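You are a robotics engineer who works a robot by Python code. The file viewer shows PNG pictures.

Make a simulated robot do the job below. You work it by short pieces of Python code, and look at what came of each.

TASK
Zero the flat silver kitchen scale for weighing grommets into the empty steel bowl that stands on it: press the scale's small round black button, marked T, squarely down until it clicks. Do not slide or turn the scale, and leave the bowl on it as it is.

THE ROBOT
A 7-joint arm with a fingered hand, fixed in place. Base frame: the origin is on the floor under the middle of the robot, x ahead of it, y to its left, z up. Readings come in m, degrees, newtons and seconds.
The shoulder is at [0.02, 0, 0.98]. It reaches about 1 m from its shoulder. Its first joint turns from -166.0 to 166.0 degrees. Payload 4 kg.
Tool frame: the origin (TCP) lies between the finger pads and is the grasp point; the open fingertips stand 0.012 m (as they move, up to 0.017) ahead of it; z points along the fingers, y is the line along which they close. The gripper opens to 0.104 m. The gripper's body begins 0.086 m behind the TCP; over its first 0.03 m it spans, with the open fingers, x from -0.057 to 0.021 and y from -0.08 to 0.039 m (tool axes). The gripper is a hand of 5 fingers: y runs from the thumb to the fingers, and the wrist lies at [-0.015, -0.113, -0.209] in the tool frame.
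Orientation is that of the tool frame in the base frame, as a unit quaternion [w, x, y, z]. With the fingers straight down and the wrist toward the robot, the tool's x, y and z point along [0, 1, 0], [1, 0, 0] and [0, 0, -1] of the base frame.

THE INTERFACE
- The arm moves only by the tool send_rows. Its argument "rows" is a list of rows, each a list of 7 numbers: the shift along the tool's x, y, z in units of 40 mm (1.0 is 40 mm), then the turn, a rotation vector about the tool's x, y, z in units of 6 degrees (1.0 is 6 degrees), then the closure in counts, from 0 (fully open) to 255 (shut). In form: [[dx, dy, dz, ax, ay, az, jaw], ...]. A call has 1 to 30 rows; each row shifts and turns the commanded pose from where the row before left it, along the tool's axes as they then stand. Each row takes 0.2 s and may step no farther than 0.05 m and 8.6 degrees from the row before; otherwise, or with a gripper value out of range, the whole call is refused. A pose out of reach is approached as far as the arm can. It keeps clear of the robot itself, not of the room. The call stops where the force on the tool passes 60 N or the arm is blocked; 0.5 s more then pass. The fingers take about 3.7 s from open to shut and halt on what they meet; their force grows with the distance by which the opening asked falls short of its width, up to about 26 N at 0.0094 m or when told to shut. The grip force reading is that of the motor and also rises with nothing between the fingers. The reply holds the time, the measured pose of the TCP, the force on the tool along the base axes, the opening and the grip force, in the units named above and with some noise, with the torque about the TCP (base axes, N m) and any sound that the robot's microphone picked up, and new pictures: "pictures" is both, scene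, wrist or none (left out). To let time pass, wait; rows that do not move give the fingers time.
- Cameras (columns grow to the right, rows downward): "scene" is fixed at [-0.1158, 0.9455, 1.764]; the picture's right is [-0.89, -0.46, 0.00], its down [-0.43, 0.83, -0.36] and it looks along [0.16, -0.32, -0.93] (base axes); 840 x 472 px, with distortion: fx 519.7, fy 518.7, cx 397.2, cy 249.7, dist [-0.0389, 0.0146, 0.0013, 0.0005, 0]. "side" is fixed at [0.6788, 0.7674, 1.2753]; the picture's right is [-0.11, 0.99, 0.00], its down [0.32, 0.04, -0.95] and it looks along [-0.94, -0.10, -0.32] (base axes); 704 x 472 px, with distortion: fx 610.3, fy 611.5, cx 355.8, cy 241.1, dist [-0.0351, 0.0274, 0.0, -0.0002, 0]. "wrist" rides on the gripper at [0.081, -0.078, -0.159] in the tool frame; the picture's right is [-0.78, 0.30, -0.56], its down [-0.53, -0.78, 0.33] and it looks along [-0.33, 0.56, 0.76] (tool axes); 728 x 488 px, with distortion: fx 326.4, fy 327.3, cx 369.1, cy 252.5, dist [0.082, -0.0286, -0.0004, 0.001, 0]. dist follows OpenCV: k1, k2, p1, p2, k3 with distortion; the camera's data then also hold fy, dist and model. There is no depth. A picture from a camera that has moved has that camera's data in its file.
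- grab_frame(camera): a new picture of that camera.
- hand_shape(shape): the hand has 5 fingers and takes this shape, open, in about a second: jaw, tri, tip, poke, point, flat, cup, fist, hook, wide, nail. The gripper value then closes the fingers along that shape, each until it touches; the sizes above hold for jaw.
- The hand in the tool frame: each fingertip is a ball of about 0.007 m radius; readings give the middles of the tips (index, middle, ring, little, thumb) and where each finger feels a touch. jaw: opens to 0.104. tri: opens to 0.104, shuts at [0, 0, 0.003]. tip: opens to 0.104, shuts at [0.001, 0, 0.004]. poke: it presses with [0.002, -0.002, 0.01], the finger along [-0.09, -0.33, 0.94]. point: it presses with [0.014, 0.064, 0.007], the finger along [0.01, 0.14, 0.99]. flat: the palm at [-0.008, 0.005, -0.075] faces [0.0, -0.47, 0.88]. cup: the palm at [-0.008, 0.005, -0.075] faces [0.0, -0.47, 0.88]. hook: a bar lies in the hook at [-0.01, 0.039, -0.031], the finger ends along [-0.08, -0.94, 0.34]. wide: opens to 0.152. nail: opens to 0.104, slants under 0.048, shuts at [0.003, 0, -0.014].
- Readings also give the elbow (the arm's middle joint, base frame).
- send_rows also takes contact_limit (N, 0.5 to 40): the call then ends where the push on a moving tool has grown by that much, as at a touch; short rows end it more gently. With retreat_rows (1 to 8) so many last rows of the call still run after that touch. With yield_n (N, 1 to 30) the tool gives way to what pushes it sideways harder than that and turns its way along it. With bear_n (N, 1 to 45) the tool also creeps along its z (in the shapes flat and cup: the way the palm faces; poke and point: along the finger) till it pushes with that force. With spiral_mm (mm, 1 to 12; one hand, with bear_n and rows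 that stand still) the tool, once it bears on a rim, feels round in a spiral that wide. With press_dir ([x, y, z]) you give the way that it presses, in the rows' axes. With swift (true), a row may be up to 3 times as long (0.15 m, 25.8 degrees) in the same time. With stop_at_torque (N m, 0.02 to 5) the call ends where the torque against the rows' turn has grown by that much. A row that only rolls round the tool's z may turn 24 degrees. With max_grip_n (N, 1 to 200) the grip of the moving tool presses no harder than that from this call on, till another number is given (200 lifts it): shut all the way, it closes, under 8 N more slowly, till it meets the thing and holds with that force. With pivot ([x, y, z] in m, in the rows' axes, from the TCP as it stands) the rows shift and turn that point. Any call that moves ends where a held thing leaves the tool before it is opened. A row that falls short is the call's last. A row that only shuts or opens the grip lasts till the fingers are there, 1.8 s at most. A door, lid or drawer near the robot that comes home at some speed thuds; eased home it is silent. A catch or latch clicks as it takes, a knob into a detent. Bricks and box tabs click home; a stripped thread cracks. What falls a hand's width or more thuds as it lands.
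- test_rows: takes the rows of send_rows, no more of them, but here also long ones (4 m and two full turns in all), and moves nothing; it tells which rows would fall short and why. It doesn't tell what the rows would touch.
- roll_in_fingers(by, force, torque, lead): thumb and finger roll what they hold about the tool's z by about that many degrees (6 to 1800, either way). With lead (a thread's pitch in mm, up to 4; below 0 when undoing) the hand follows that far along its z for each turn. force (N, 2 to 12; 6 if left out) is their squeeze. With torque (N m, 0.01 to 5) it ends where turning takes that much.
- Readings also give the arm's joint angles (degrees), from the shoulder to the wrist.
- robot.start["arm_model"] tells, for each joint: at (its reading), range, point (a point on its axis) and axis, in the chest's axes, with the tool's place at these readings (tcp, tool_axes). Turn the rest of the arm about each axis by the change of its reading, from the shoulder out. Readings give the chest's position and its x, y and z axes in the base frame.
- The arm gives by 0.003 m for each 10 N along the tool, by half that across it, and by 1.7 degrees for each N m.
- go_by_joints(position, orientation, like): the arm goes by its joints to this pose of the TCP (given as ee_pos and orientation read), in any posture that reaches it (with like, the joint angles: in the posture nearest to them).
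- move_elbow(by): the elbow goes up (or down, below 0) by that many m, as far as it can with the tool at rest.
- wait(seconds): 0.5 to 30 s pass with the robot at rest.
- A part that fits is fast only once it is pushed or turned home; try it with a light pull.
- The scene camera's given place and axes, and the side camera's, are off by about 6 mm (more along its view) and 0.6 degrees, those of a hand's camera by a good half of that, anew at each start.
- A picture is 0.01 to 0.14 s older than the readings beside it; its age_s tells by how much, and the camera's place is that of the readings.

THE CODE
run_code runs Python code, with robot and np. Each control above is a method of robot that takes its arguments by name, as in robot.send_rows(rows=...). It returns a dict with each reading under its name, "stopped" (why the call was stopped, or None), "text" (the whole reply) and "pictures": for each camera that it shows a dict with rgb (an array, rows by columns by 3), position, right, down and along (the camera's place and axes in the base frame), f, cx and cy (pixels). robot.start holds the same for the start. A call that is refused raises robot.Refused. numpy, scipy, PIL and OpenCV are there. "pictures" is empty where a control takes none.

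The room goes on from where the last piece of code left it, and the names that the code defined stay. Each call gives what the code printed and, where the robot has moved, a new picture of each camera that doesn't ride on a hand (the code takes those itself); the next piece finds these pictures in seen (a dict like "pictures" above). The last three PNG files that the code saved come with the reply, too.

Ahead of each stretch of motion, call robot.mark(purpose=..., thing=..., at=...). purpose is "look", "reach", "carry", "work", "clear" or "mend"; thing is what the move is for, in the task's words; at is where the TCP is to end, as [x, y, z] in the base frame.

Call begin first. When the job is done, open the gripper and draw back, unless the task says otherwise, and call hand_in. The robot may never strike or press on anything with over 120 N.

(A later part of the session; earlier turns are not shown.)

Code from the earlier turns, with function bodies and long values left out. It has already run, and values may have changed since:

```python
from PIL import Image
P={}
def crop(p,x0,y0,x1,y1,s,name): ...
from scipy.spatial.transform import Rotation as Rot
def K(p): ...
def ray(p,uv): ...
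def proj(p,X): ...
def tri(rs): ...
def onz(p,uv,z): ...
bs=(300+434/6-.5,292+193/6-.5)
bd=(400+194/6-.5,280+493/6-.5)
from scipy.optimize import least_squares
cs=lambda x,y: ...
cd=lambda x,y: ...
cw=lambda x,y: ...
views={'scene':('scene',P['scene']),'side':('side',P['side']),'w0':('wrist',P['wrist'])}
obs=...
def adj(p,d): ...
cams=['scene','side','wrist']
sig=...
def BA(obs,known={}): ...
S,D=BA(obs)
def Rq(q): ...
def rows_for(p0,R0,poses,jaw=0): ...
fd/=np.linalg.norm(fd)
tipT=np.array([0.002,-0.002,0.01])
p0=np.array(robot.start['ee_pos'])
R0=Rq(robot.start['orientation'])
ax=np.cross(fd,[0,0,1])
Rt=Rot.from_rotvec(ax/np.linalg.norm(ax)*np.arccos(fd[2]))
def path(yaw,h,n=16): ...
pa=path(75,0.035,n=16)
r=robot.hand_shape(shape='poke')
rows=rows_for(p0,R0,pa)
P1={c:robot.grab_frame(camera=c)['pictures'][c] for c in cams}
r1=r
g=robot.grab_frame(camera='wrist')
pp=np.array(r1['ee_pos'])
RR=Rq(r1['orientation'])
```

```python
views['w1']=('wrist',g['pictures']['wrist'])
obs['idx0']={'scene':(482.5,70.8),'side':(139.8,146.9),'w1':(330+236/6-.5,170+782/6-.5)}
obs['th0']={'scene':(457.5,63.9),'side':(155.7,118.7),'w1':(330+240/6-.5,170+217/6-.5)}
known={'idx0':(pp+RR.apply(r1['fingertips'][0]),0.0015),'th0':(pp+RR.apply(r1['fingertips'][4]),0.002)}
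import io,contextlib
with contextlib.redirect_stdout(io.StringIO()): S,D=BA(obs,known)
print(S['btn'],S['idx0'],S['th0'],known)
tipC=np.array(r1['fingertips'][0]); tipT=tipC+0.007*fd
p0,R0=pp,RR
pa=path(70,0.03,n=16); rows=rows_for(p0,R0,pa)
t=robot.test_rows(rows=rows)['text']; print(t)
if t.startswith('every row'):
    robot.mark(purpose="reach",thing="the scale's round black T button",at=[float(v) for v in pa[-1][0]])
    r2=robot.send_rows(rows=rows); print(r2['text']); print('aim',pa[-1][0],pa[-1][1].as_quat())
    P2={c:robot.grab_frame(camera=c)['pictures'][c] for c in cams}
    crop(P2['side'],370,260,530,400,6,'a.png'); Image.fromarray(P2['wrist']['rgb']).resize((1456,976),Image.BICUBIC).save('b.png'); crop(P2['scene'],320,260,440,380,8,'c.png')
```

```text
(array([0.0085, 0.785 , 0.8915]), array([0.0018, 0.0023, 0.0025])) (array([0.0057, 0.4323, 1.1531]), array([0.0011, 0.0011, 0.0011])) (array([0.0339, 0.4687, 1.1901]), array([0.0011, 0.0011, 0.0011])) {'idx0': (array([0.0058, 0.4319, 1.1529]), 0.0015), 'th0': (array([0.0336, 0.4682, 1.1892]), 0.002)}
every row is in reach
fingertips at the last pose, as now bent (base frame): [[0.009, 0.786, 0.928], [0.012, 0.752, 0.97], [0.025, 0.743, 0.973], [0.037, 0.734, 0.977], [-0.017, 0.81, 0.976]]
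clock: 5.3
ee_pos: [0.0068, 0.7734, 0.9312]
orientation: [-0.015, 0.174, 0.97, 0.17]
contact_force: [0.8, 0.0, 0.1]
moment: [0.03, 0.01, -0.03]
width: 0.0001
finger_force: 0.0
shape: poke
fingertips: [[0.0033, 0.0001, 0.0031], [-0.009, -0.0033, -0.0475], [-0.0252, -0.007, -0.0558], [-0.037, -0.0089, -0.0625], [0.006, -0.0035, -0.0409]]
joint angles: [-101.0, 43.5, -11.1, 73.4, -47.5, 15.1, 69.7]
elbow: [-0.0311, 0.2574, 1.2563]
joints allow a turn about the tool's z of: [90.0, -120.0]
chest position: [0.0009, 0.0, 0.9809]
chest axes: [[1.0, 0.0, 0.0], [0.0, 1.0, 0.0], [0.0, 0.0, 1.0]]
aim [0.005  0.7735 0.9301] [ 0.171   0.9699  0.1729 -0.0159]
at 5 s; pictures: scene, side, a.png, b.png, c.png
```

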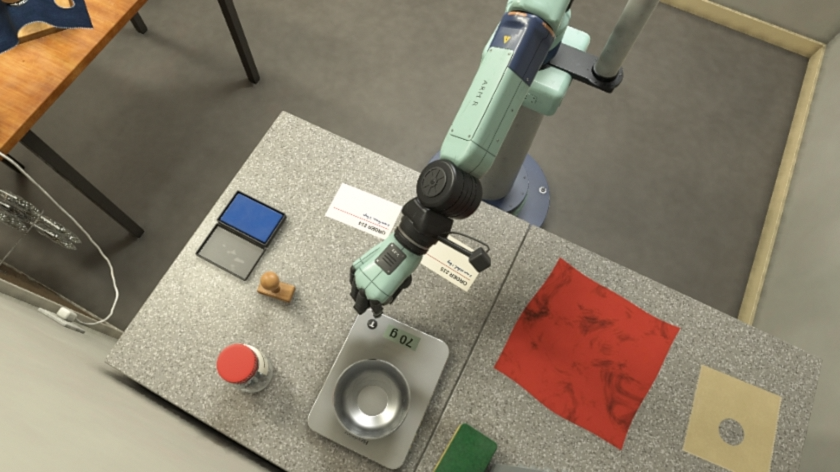

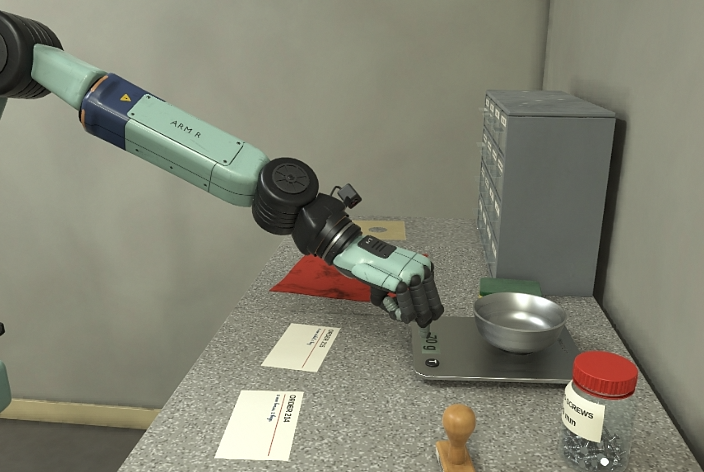

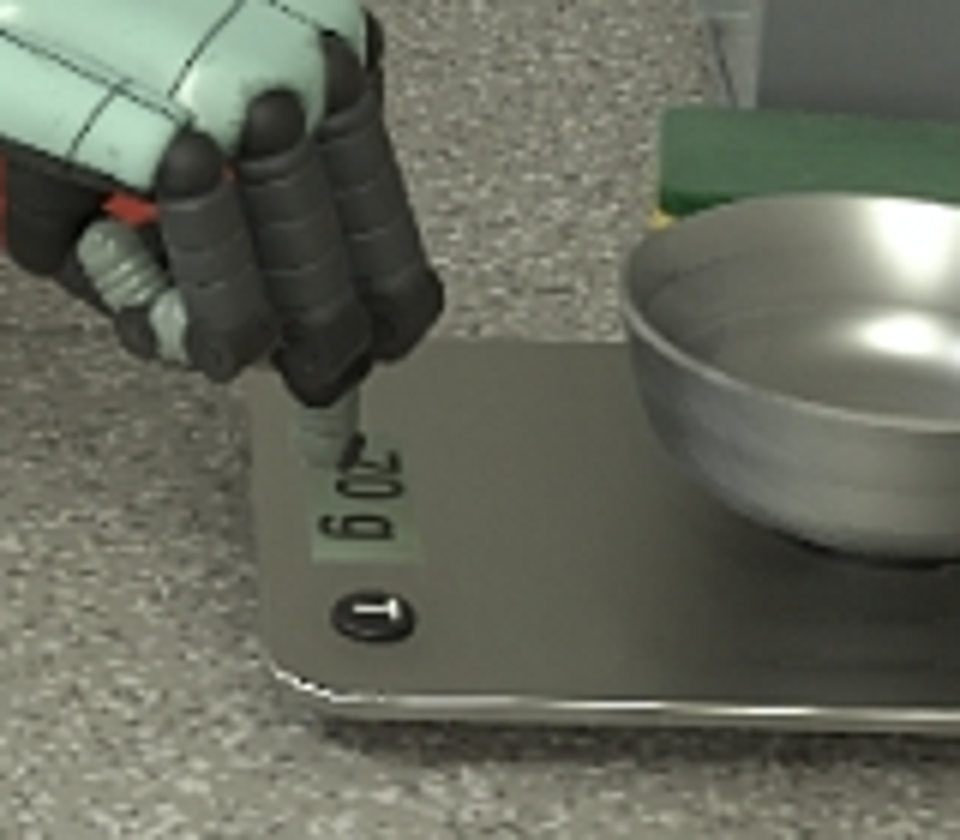

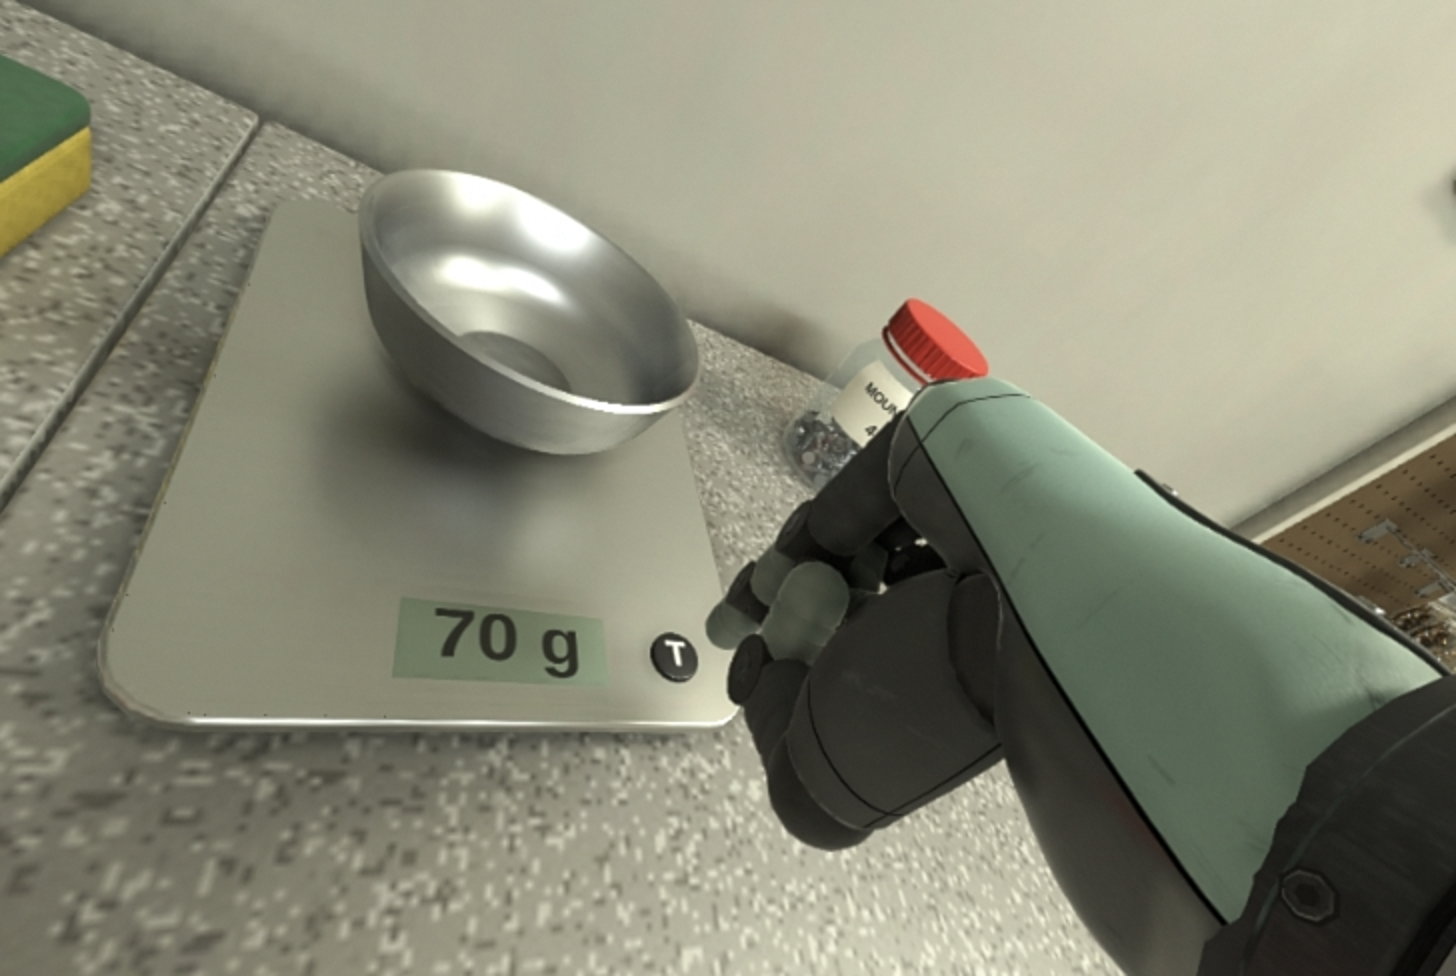

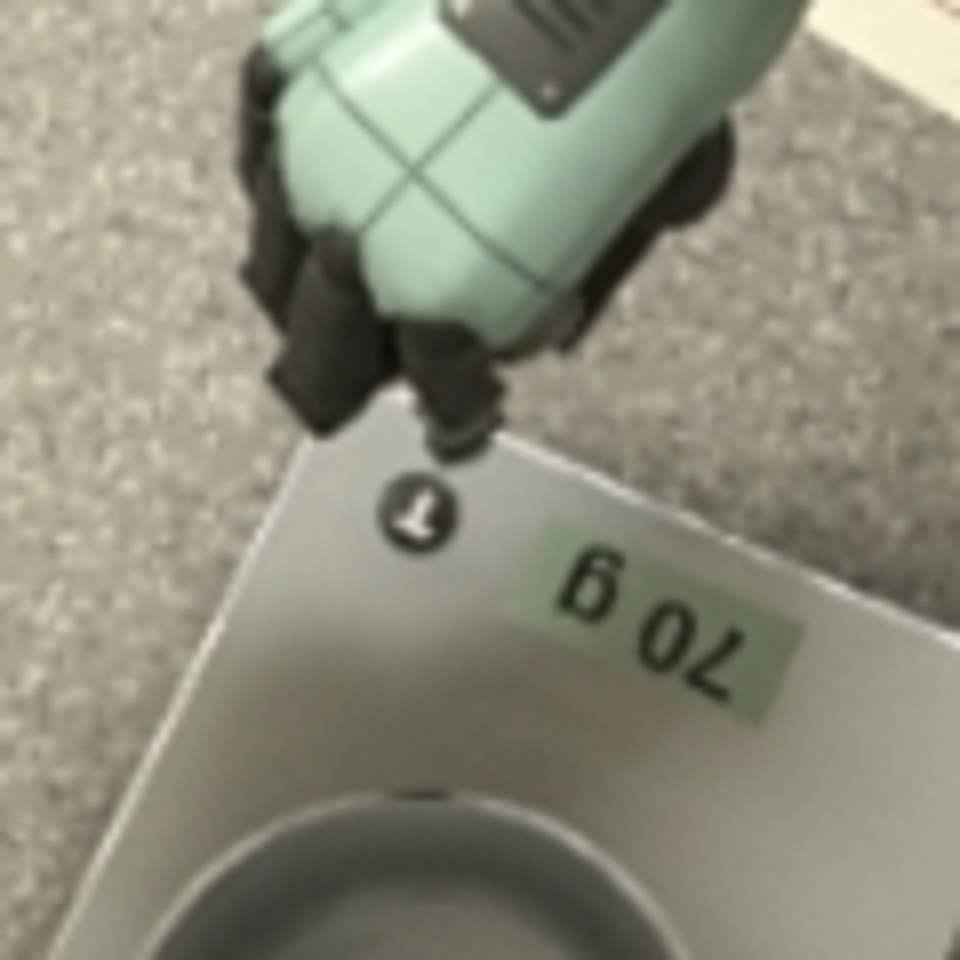

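```python
def avg(c,n=6):
    ps=[robot.grab_frame(camera=c)['pictures'][c] for _ in range(n)]
    p=dict(ps[-1]); p['rgb']=np.mean([q['rgb'] for q in ps],0).round().astype(np.uint8); return p
P2={c:avg(c,4) for c in cams}
crop(P2['wrist'],185,275,395,365,7,'a.png'); crop(P2['side'],405,315,460,375,16,'b.png'); crop(P2['scene'],360,305,425,360,16,'c.png')
print({k:v for k,v in P2['wrist'].items() if k!='rgb'})
p2=np.array(r2['ee_pos']);R2=Rq(r2['orientation'])
print(R2.inv().apply(P2['wrist']['position']-p2), RR.inv().apply(P1['wrist']['position']-pp))
print(p2+R2.apply(r2['fingertips'][0]))
print(robot.test_rows(rows=[[0,0,0,0,0,0,0]])['text'])
```

```text
{'position': array([-0.1015,  0.6789,  1.0616]), 'right': array([ 0.8142, -0.1831,  0.5509]), 'down': array([ 0.2471, -0.7495, -0.6143]), 'along': array([ 0.5253,  0.6363, -0.565 ]), 'f': 326.4, 'cx': 369.1, 'cy': 252.5, 'fy': 327.3, 'dist': array([ 0.082 , -0.0286, -0.0004,  0.001 ,  0.    ]), 'model': 'radial', 'age_s': 0.046}
[ 0.0818 -0.0781 -0.1577] [ 0.0836 -0.0775 -0.1586]
[0.0038 0.7756 0.9286]
every row is in reach
fingertips at the last pose, as now bent (base frame): [[0.003, 0.776, 0.928], [0.012, 0.752, 0.972], [0.025, 0.741, 0.977], [0.036, 0.733, 0.982], [-0.002, 0.759, 0.968]]
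at 5 s; pictures: scene, side, a.png, b.png, c.png
```

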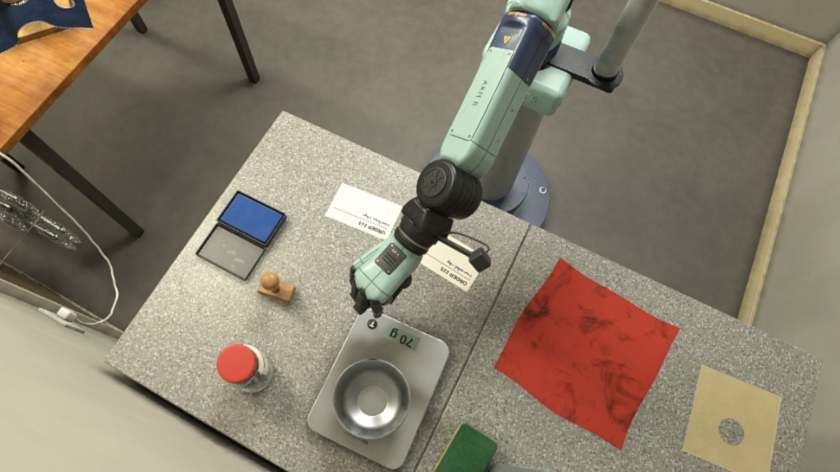

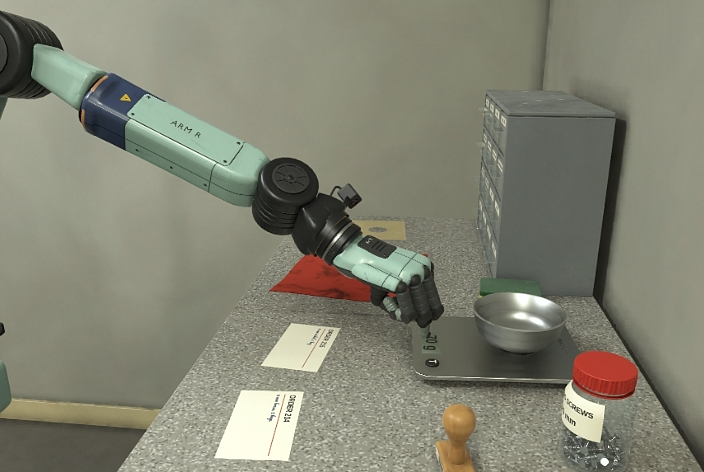

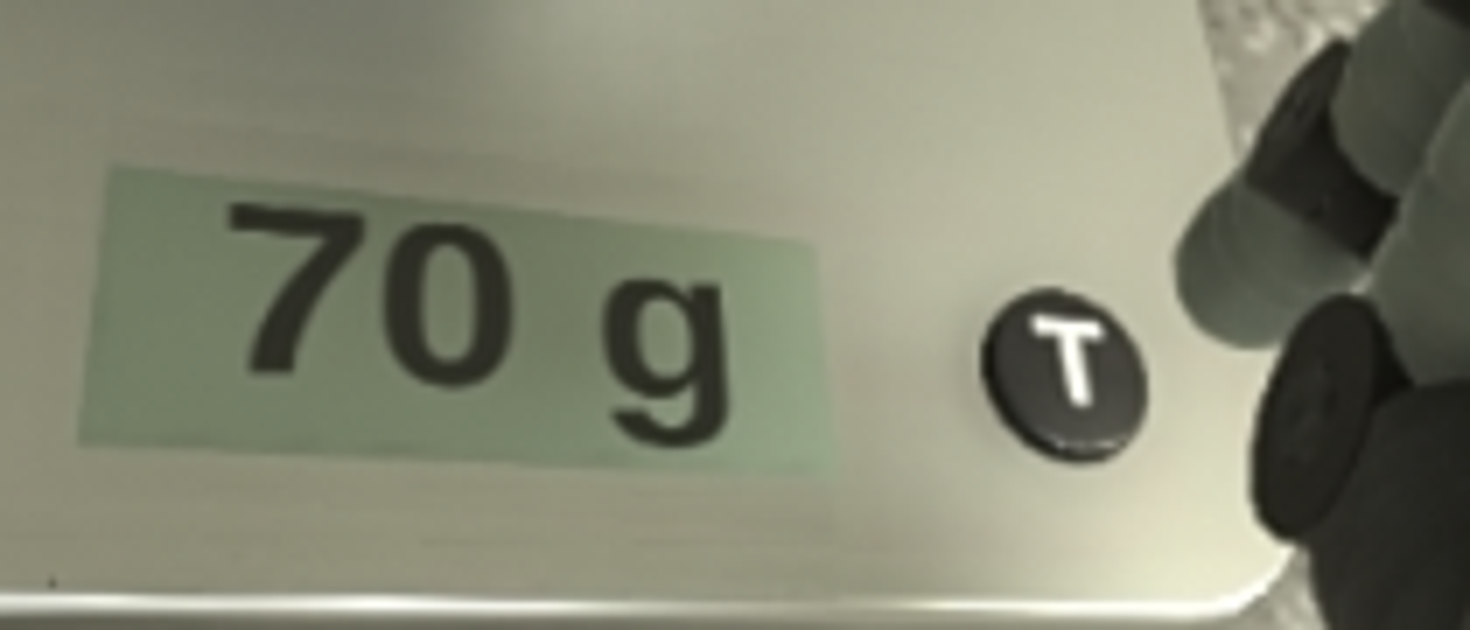

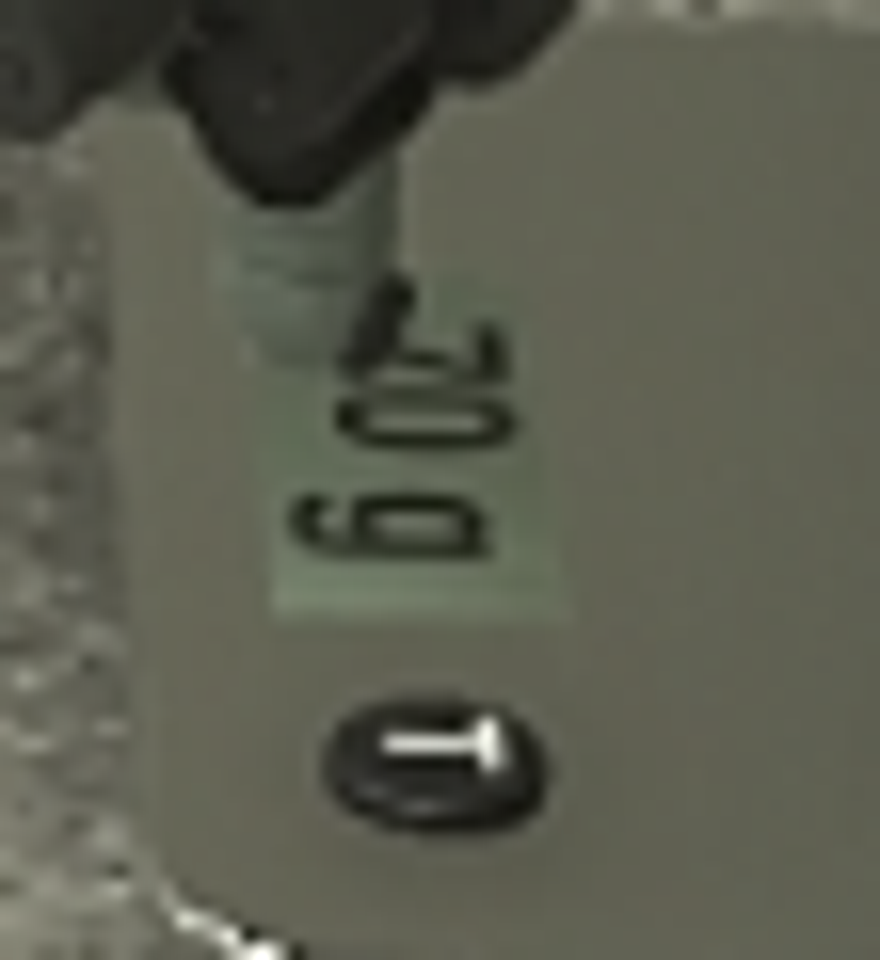

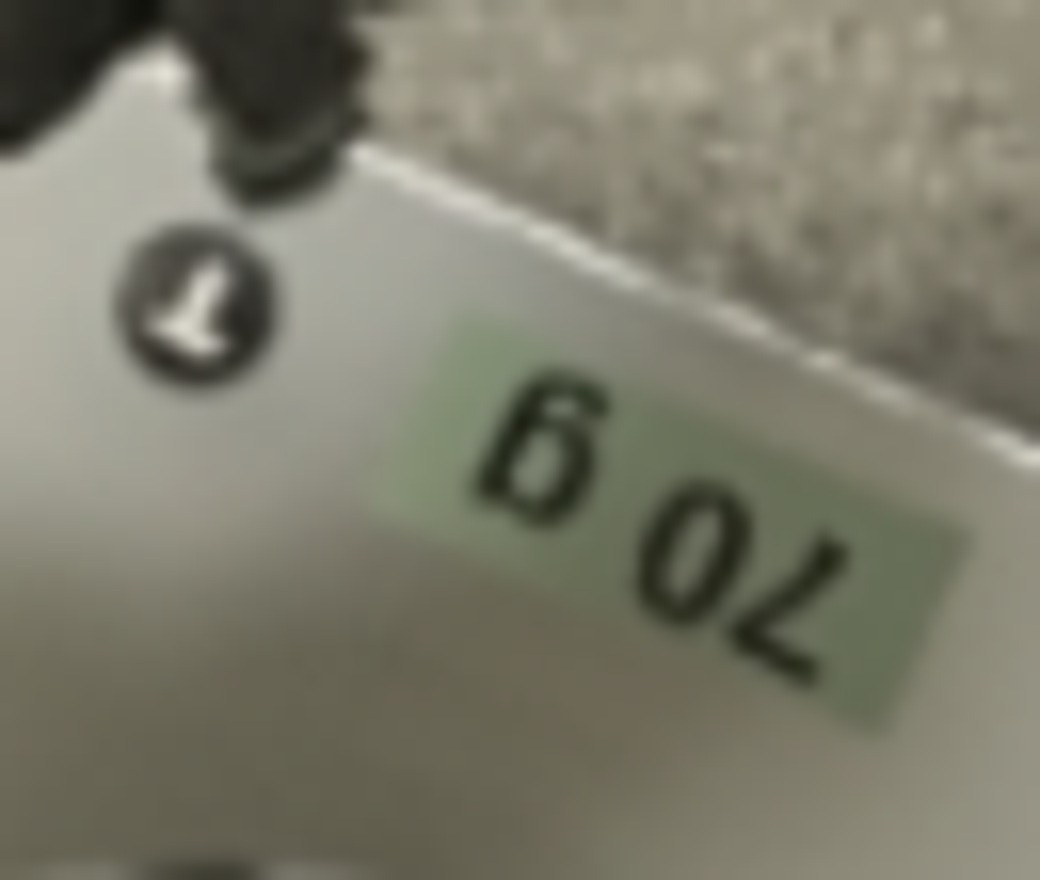

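```python
views['w2']=('wrist',P2['wrist'])
W=lambda x,y:(185+x/7-.5,275+y/7-.5); Sd=lambda x,y:(405+x/16-.5,315+y/16-.5); Sc=lambda x,y:(360+x/16-.5,305+y/16-.5)
obs['btn']={'scene':Sc(196,305),'side':Sd(437,750),'w2':W(1072,369)}
obs['zero']={'scene':Sc(693,555),'side':Sd(427,417),'w2':W(448,304)}
obs['gee']={'scene':Sc(543,470),'side':Sd(420,525),'w2':W(665,335)}
obs['d1']={'scene':Sc(974,528),'w2':W(77,444)}
obs['d2']={'scene':Sc(880,741),'w2':W(110,163)}
obs['idx2']={'side':Sd(310,287),'w2':W(1253,269)}
known['idx2']=(p2+R2.apply(r2['fingertips'][0]),0.001)
S,D=BA(obs,known)
print(S['btn'],S['idx2'],S['btn'][0]-S['idx2'][0])
print((proj(adj(P2['scene'],D['scene']),S['idx2'][0])+.5-[360,305])*16)
```

```text
a1 scene [-0.0551  0.1949] [0.1945 0.5667 0.8723]
a1 side [0.0255 0.2683] [0.1945 0.5667 0.8723]
a1 w0 [0.0094 0.9705] [0.1945 0.5667 0.8723]
a2 scene [-0.0737  0.0608] [0.0692 0.5575 0.872 ]
a2 side [ 0.0543 -0.174 ] [0.0692 0.5575 0.872 ]
a2 w0 [ 0.3271 -0.0688] [0.0692 0.5575 0.872 ]
a3 scene [-0.1415 -0.1873] [0.0637 0.6334 0.872 ]
a3 side [-0.0935 -0.0276] [0.0637 0.6334 0.872 ]
a3 w0 [-0.4373  0.0819] [0.0637 0.6334 0.872 ]
a4 scene [0.0235 0.0569] [0.1898 0.6421 0.872 ]
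a4 side [-0.0207 -0.0127] [0.1898 0.6421 0.872 ]
a4 w0 [ 0.0631 -0.1167] [0.1898 0.6421 0.872 ]
b1 scene [-0.1313 -0.0825] [0.0086 0.5655 0.872 ]
b1 side [ 0.0822 -0.0758] [0.0086 0.5655 0.872 ]
b1 w0 [0.0775 0.2059] [0.0086 0.5655 0.872 ]
b2 scene [ 0.2039 -0.1969] [-0.1168  0.579   0.872 ]
b2 side [ 0.1114 -0.0894] [-0.1168  0.579   0.872 ]
b2 w0 [-0.056  -0.2942] [-0.1168  0.579   0.872 ]
b3 scene [0.0172 0.1302] [-0.1091  0.6544  0.8721]
b3 side [-0.092   0.1065] [-0.1091  0.6544  0.8721]
b4 scene [ 0.064  -0.0294] [0.017  0.6411 0.872 ]
b4 side [-0.1676 -0.0638] [0.017  0.6411 0.872 ]
b4 w0 [-0.2675 -0.394 ] [0.017  0.6411 0.872 ]
btn scene [ 0.1322 -0.1004] [0.0095 0.7863 0.8919]
btn side [0.1126 0.0397] [0.0095 0.7863 0.8919]
btn w2 [0.0605 0.0003] [0.0095 0.7863 0.8919]
idx0 scene [0.2613 0.1469] [0.0062 0.4332 1.1529]
idx0 side [-0.1365  0.0332] [0.0062 0.4332 1.1529]
idx0 w1 [ 0.1003 -0.2209] [0.0062 0.4332 1.1529]
th0 scene [-0.1703  0.0091] [0.0344 0.4697 1.1899]
th0 side [ 0.1178 -0.0134] [0.0344 0.4697 1.1899]
th0 w1 [0.2211 0.3134] [0.0344 0.4697 1.1899]
zero scene [-0.0118 -0.0728] [-0.0489  0.7855  0.8901]
zero side [-0.0556  0.0581] [-0.0489  0.7855  0.8901]
zero w2 [-0.0605 -0.1533] [-0.0489  0.7855  0.8901]
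gee scene [-0.2235 -0.0273] [-0.0305  0.785   0.8901]
gee side [ 0.043  -0.1124] [-0.0305  0.785   0.8901]
gee w2 [-0.1823  0.1583] [-0.0305  0.785   0.8901]
d1 scene [0.1122 0.0804] [-0.0742  0.7697  0.8912]
d1 w2 [0.1085 0.0398] [-0.0742  0.7697  0.8912]
d2 scene [0.0062 0.0042] [-0.0752  0.794   0.8902]
d2 w2 [0.0064 0.0022] [-0.0752  0.794   0.8902]
idx2 side [0.0091 0.0343] [0.0042 0.7749 0.9286]
idx2 w2 [-0.1252 -0.1958] [0.0042 0.7749 0.9286]
cams [[ 0.0019  0.0005  0.0066  0.0004  0.0031 -0.0018]
 [-0.0005  0.0022 -0.01    0.0029 -0.0029 -0.0004]
 [-0.0006  0.0004  0.0017 -0.0031 -0.004   0.0022]] table 0.8720470576166673 cost 8.93133222450673
(array([0.0095, 0.7863, 0.8919]), array([0.0008, 0.0008, 0.001 ])) (array([0.0042, 0.7749, 0.9286]), array([0.0007, 0.0007, 0.0008])) [ 0.0053  0.0114 -0.0368]
[281.9309 149.2431]
at 5 s; pictures: none, as the robot has not moved
```

```python
off=S['btn'][0]-S['idx2'][0]
Rc=pa[-1][1]
d=np.array([off[0],off[1]-0.0002,off[2]+0.007+0.006])
def shift_rows(ds): return [[*map(float,Rc.inv().apply(v)/0.04),0,0,0,0] for v in ds]
fl=[0.3,0.4,0.23,0.07]; fz=[0.18,0.32,0.32,0.18]
robot.mark(purpose="reach",thing="the scale's round black T button",at=[float(v) for v in p2+d])
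r3=robot.send_rows(rows=shift_rows([d*[a,a,b] for a,b in zip(fl,fz)])); print(r3['text'])
p3=np.array(r3['ee_pos']);R3=Rq(r3['orientation']); print('tip',p3+R3.apply(r3['fingertips'][0]),'btn',S['btn'][0],'moved',p3-p2,d)
P3={c:avg(c,3) for c in cams}
crop(P3['wrist'],320,275,410,355,10,'a.png'); crop(P3['side'],405,325,460,380,16,'b.png'); crop(P3['scene'],350,300,405,345,16,'c.png')
print((proj(adj(P3['wrist'],D['wrist']),S['btn'][0])+.5-[320,275])*10)
```

```text
clock: 6.7
ee_pos: [0.0103, 0.7842, 0.9068]
orientation: [-0.015, 0.174, 0.97, 0.171]
contact_force: [-0.3, 0.0, -0.1]
moment: [0.0, 0.05, 0.0]
width: 0.0001
finger_force: 0.0
shape: poke
fingertips: [[0.0033, 0.0001, 0.0031], [-0.009, -0.0033, -0.0475], [-0.0252, -0.007, -0.0558], [-0.037, -0.0089, -0.0625], [0.006, -0.0035, -0.0409]]
joint angles: [-101.3, 46.9, -12.9, 71.7, -47.7, 13.2, 71.3]
elbow: [-0.0348, 0.2725, 1.2377]
joints allow a turn about the tool's z of: [90.0, -110.0]
chest position: [0.0009, 0.0, 0.9809]
chest axes: [[1.0, 0.0, 0.0], [0.0, 1.0, 0.0], [0.0, 0.0, 1.0]]
tip [0.0073 0.7864 0.9042] btn [0.0095 0.7863 0.8919] moved [ 0.0035  0.0108 -0.0244] [ 0.0053  0.0112 -0.0238]
[319.231  479.4608]
at 7 s; pictures: scene, side, a.png, b.png, c.png
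```

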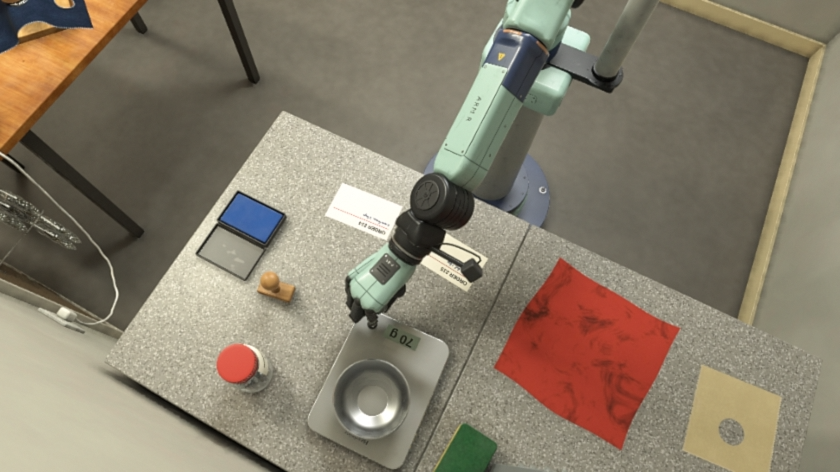

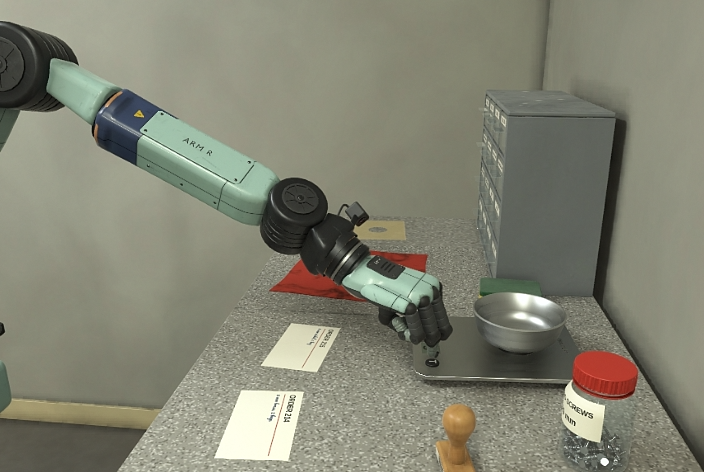

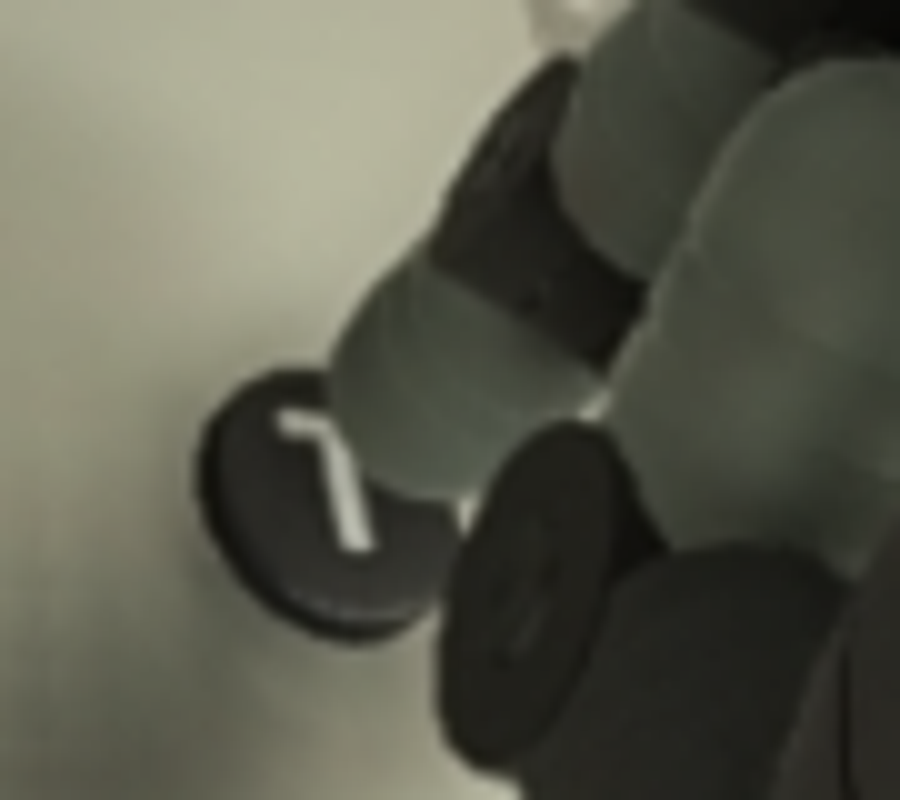

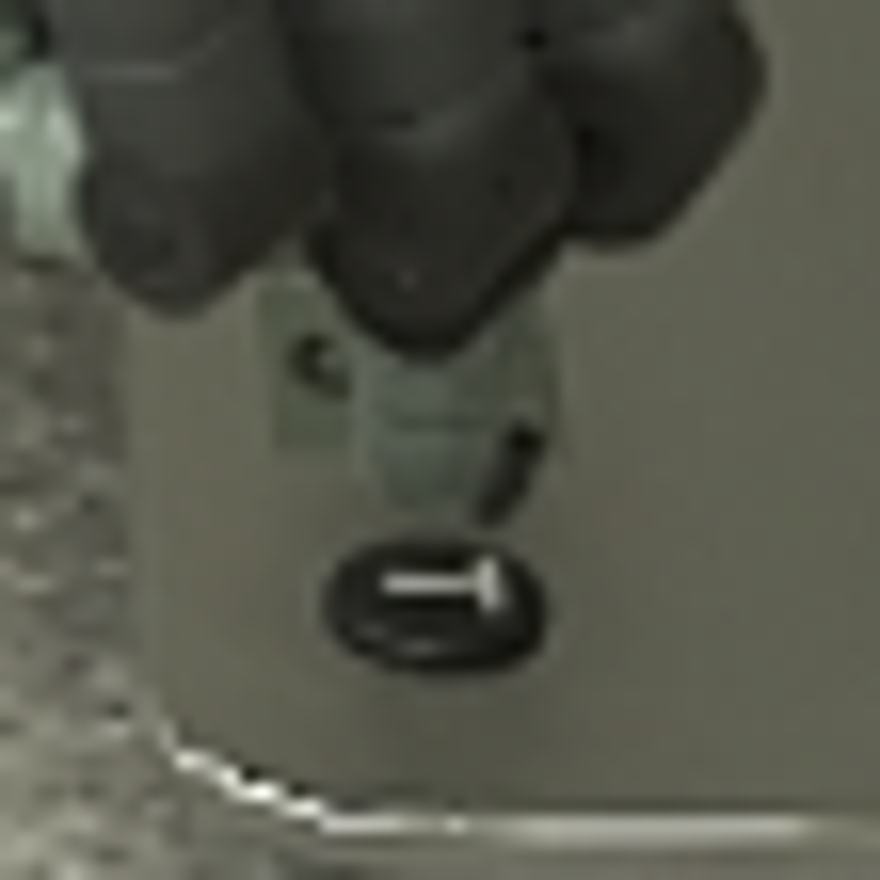

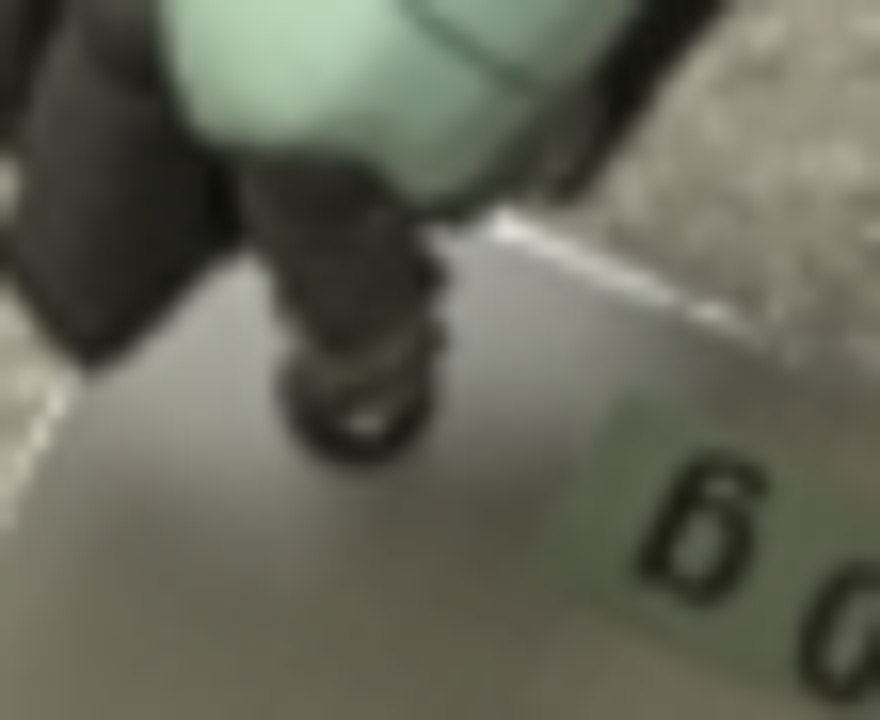

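```python
robot.mark(purpose="work",thing="the scale's round black T button",at=[float(v) for v in p3+[0,0,-0.007]])
ds=[[0,0,-0.002],[0,0,-0.0015]]+[[0,0,-0.001]]*10+[[0,0,0.004],[0,0,0.008],[0,0,0.012]]
r4=robot.send_rows(rows=shift_rows(np.array(ds)),contact_limit=6,retreat_rows=3); print(r4['text']); print(r4['stopped'])
P4={c:robot.grab_frame(camera=c)['pictures'][c] for c in cams}
Image.fromarray(P4['wrist']['rgb']).save('a.png')
```

```text
clock: 10.6
ee_pos: [0.0114, 0.7847, 0.9197]
orientation: [-0.015, 0.174, 0.97, 0.171]
contact_force: [0.1, -0.1, -0.3]
moment: [0.02, 0.03, 0.02]
width: 0.0001
finger_force: 0.0
shape: poke
fingertips: [[0.002, -0.0002, 0.0033], [-0.009, -0.0033, -0.0475], [-0.0252, -0.007, -0.0558], [-0.037, -0.0089, -0.0625], [0.006, -0.0035, -0.0409]]
joint angles: [-100.3, 45.8, -11.1, 71.3, -47.0, 14.6, 69.3]
elbow: [-0.0314, 0.2681, 1.2452]
joints allow a turn about the tool's z of: [90.0, -110.0]
chest position: [0.0009, 0.0, 0.9809]
chest axes: [[1.0, 0.0, 0.0], [0.0, 1.0, 0.0], [0.0, 0.0, 1.0]]
heard: click
None
at 11 s; pictures: scene, side, a.png
```

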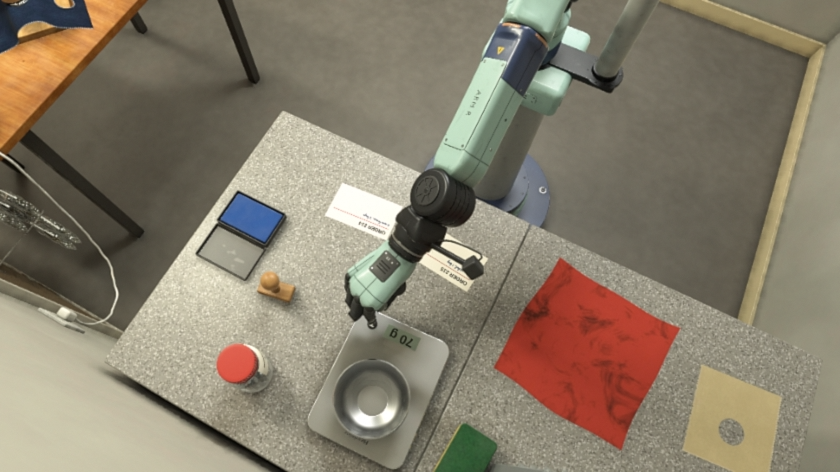

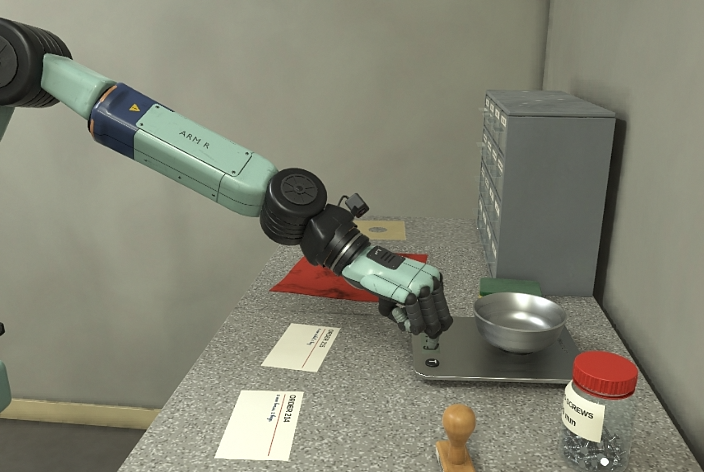

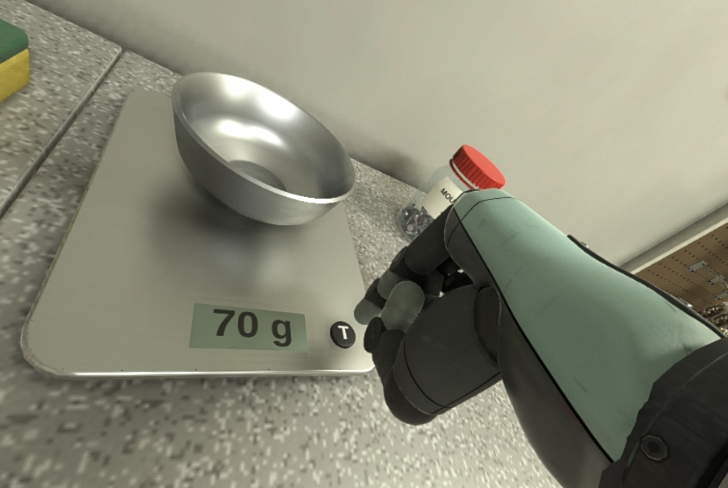

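```python
r5=robot.wait(seconds=1.5); print(r5['text'])
P5={c:robot.grab_frame(camera=c)['pictures'][c] for c in cams}
Image.fromarray(P5['wrist']['rgb']).save('a.png')
```

```text
clock: 12.1
ee_pos: [0.0114, 0.7847, 0.9198]
orientation: [-0.015, 0.174, 0.97, 0.171]
contact_force: [-0.4, 0.2, -0.3]
mean force: [-0.21, -0.08, 0.01]
moment: [-0.02, -0.02, 0.02]
width: 0.0001
finger_force: 0.0
shape: poke
fingertips: [[0.002, -0.0002, 0.0033], [-0.009, -0.0033, -0.0475], [-0.0252, -0.007, -0.0558], [-0.037, -0.0089, -0.0625], [0.006, -0.0035, -0.0409]]
joint angles: [-100.3, 45.8, -11.1, 71.3, -46.9, 14.6, 69.3]
elbow: [-0.0314, 0.2681, 1.2452]
chest position: [0.0009, 0.0, 0.9809]
chest axes: [[1.0, 0.0, 0.0], [0.0, 1.0, 0.0], [0.0, 0.0, 1.0]]
at 12 s; pictures: scene, side, a.png
```

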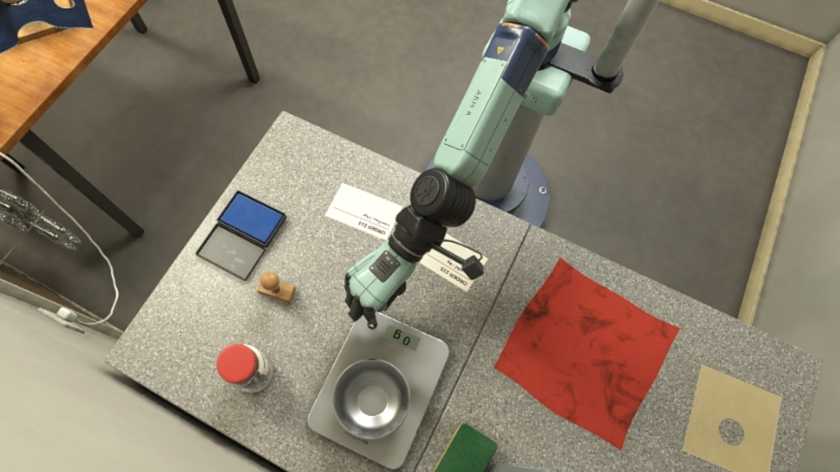

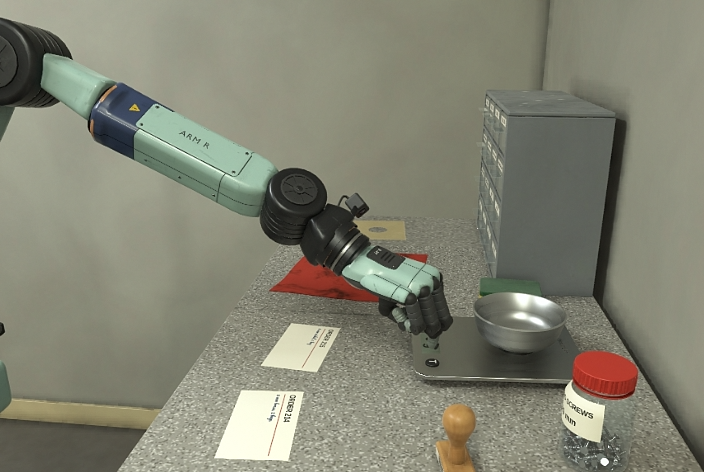

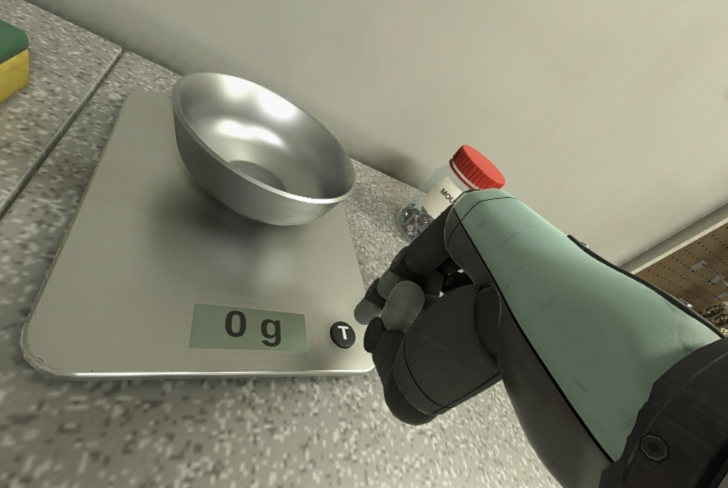

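```python
p5=np.array(r5['ee_pos']); e=np.array([0,-0.12,0.16]); c=np.array([0,-0.02,0.10])
ts=np.linspace(0,1,9); ss=0.35*ts+0.65*(3*ts**2-2*ts**3)
pts=np.array([2*s*(1-s)*c+s*s*e for s in ss]); rows=shift_rows(np.diff(pts,axis=0))
t=robot.test_rows(rows=rows)['text']; print(t)
if t.startswith('every row'):
    robot.mark(purpose="clear",thing="the kitchen scale",at=[float(v) for v in p5+e])
    r6=robot.send_rows(rows=rows); print(r6['text'])
    r7=robot.hand_shape(shape='jaw'); print(r7['text'])
P6={c:robot.grab_frame(camera=c)['pictures'][c] for c in cams}
a=np.hstack([P['scene']['rgb'][292:472,300:460],P6['scene']['rgb'][292:472,300:460]]); Image.fromarray(a).resize((1280,720),Image.BICUBIC).save('a.png')
b=np.vstack([P['side']['rgb'][280:400,400:600],P6['side']['rgb'][280:400,400:600]]); Image.fromarray(b).resize((800,960),Image.BICUBIC).save('b.png')
```

```text
every row is in reach
fingertips at the last pose, as now bent (base frame): [[0.009, 0.667, 1.075], [0.017, 0.643, 1.12], [0.031, 0.632, 1.125], [0.041, 0.624, 1.13], [0.003, 0.651, 1.116]]
clock: 14.2
ee_pos: [0.0132, 0.6631, 1.0775]
orientation: [-0.016, 0.17, 0.97, 0.173]
contact_force: [-0.3, 0.0, 0.0]
moment: [0.0, 0.0, 0.03]
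width: 0.0001
finger_force: 0.0
shape: poke
fingertips: [[0.002, -0.0002, 0.0033], [-0.009, -0.0033, -0.0475], [-0.0252, -0.007, -0.0558], [-0.037, -0.0089, -0.0625], [0.006, -0.0035, -0.0409]]
joint angles: [-95.0, 18.9, -0.9, 86.9, -41.0, 24.9, 55.9]
elbow: [0.0085, 0.1217, 1.3399]
joints allow a turn about the tool's z of: [120.0, -150.0]
chest position: [0.0009, 0.0, 0.9809]
chest axes: [[1.0, 0.0, 0.0], [0.0, 1.0, 0.0], [0.0, 0.0, 1.0]]
clock: 15.1
ee_pos: [0.0132, 0.6633, 1.0772]
orientation: [-0.017, 0.17, 0.97, 0.172]
contact_force: [1.0, 0.9, 0.5]
moment: [-0.01, 0.0, -0.03]
width: 0.0948
finger_force: 0.0
shape: jaw
fingertips: [[0.0045, 0.0567, 0.0018], [-0.0109, 0.0527, 0.0052], [-0.0277, 0.0505, 0.0016], [-0.0444, 0.0468, -0.0157], [0.0008, -0.0584, 0.0022]]
joint angles: [-94.9, 19.0, -0.9, 86.8, -40.9, 25.0, 55.7]
elbow: [0.0085, 0.1217, 1.3399]
chest position: [0.0009, 0.0, 0.9809]
chest axes: [[1.0, 0.0, 0.0], [0.0, 1.0, 0.0], [0.0, 0.0, 1.0]]
at 16 s; pictures: scene, side, a.png, b.png
```

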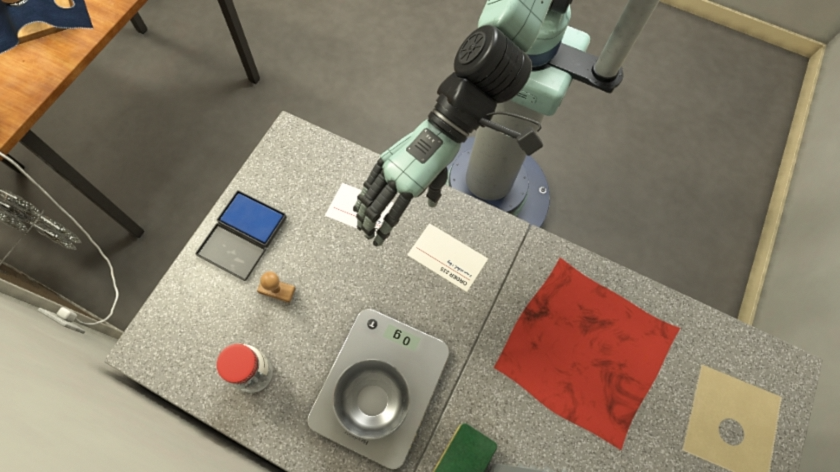

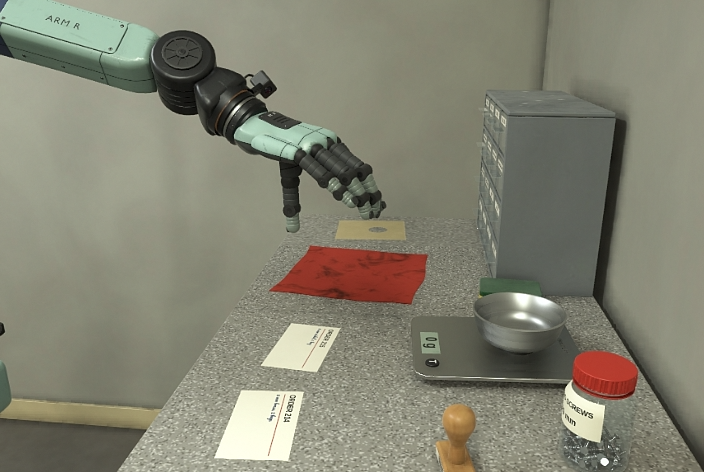

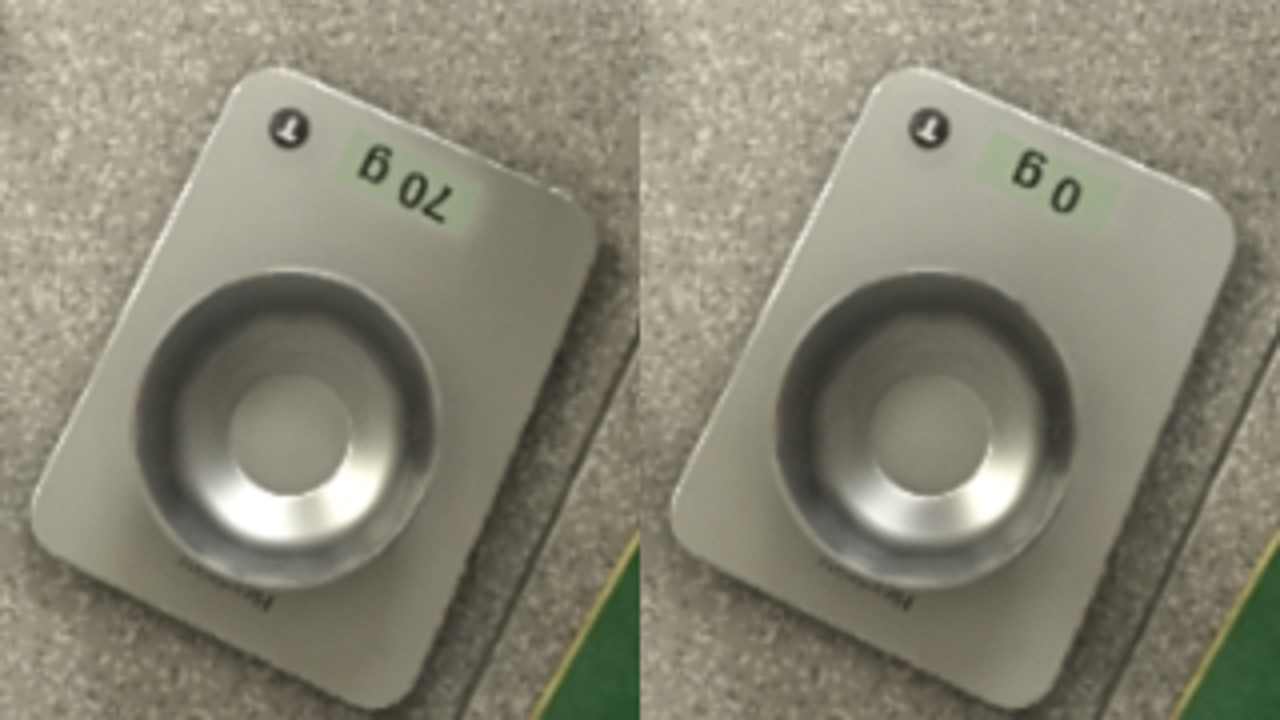

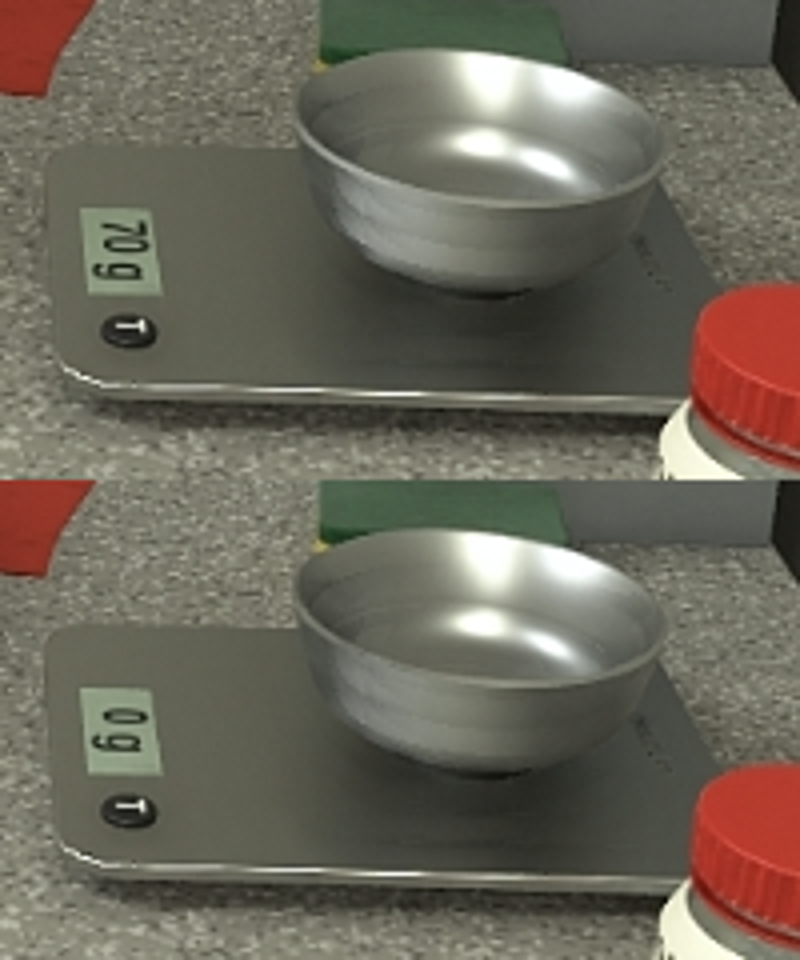

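Request:
hand_in()

```text
Handed in.
```

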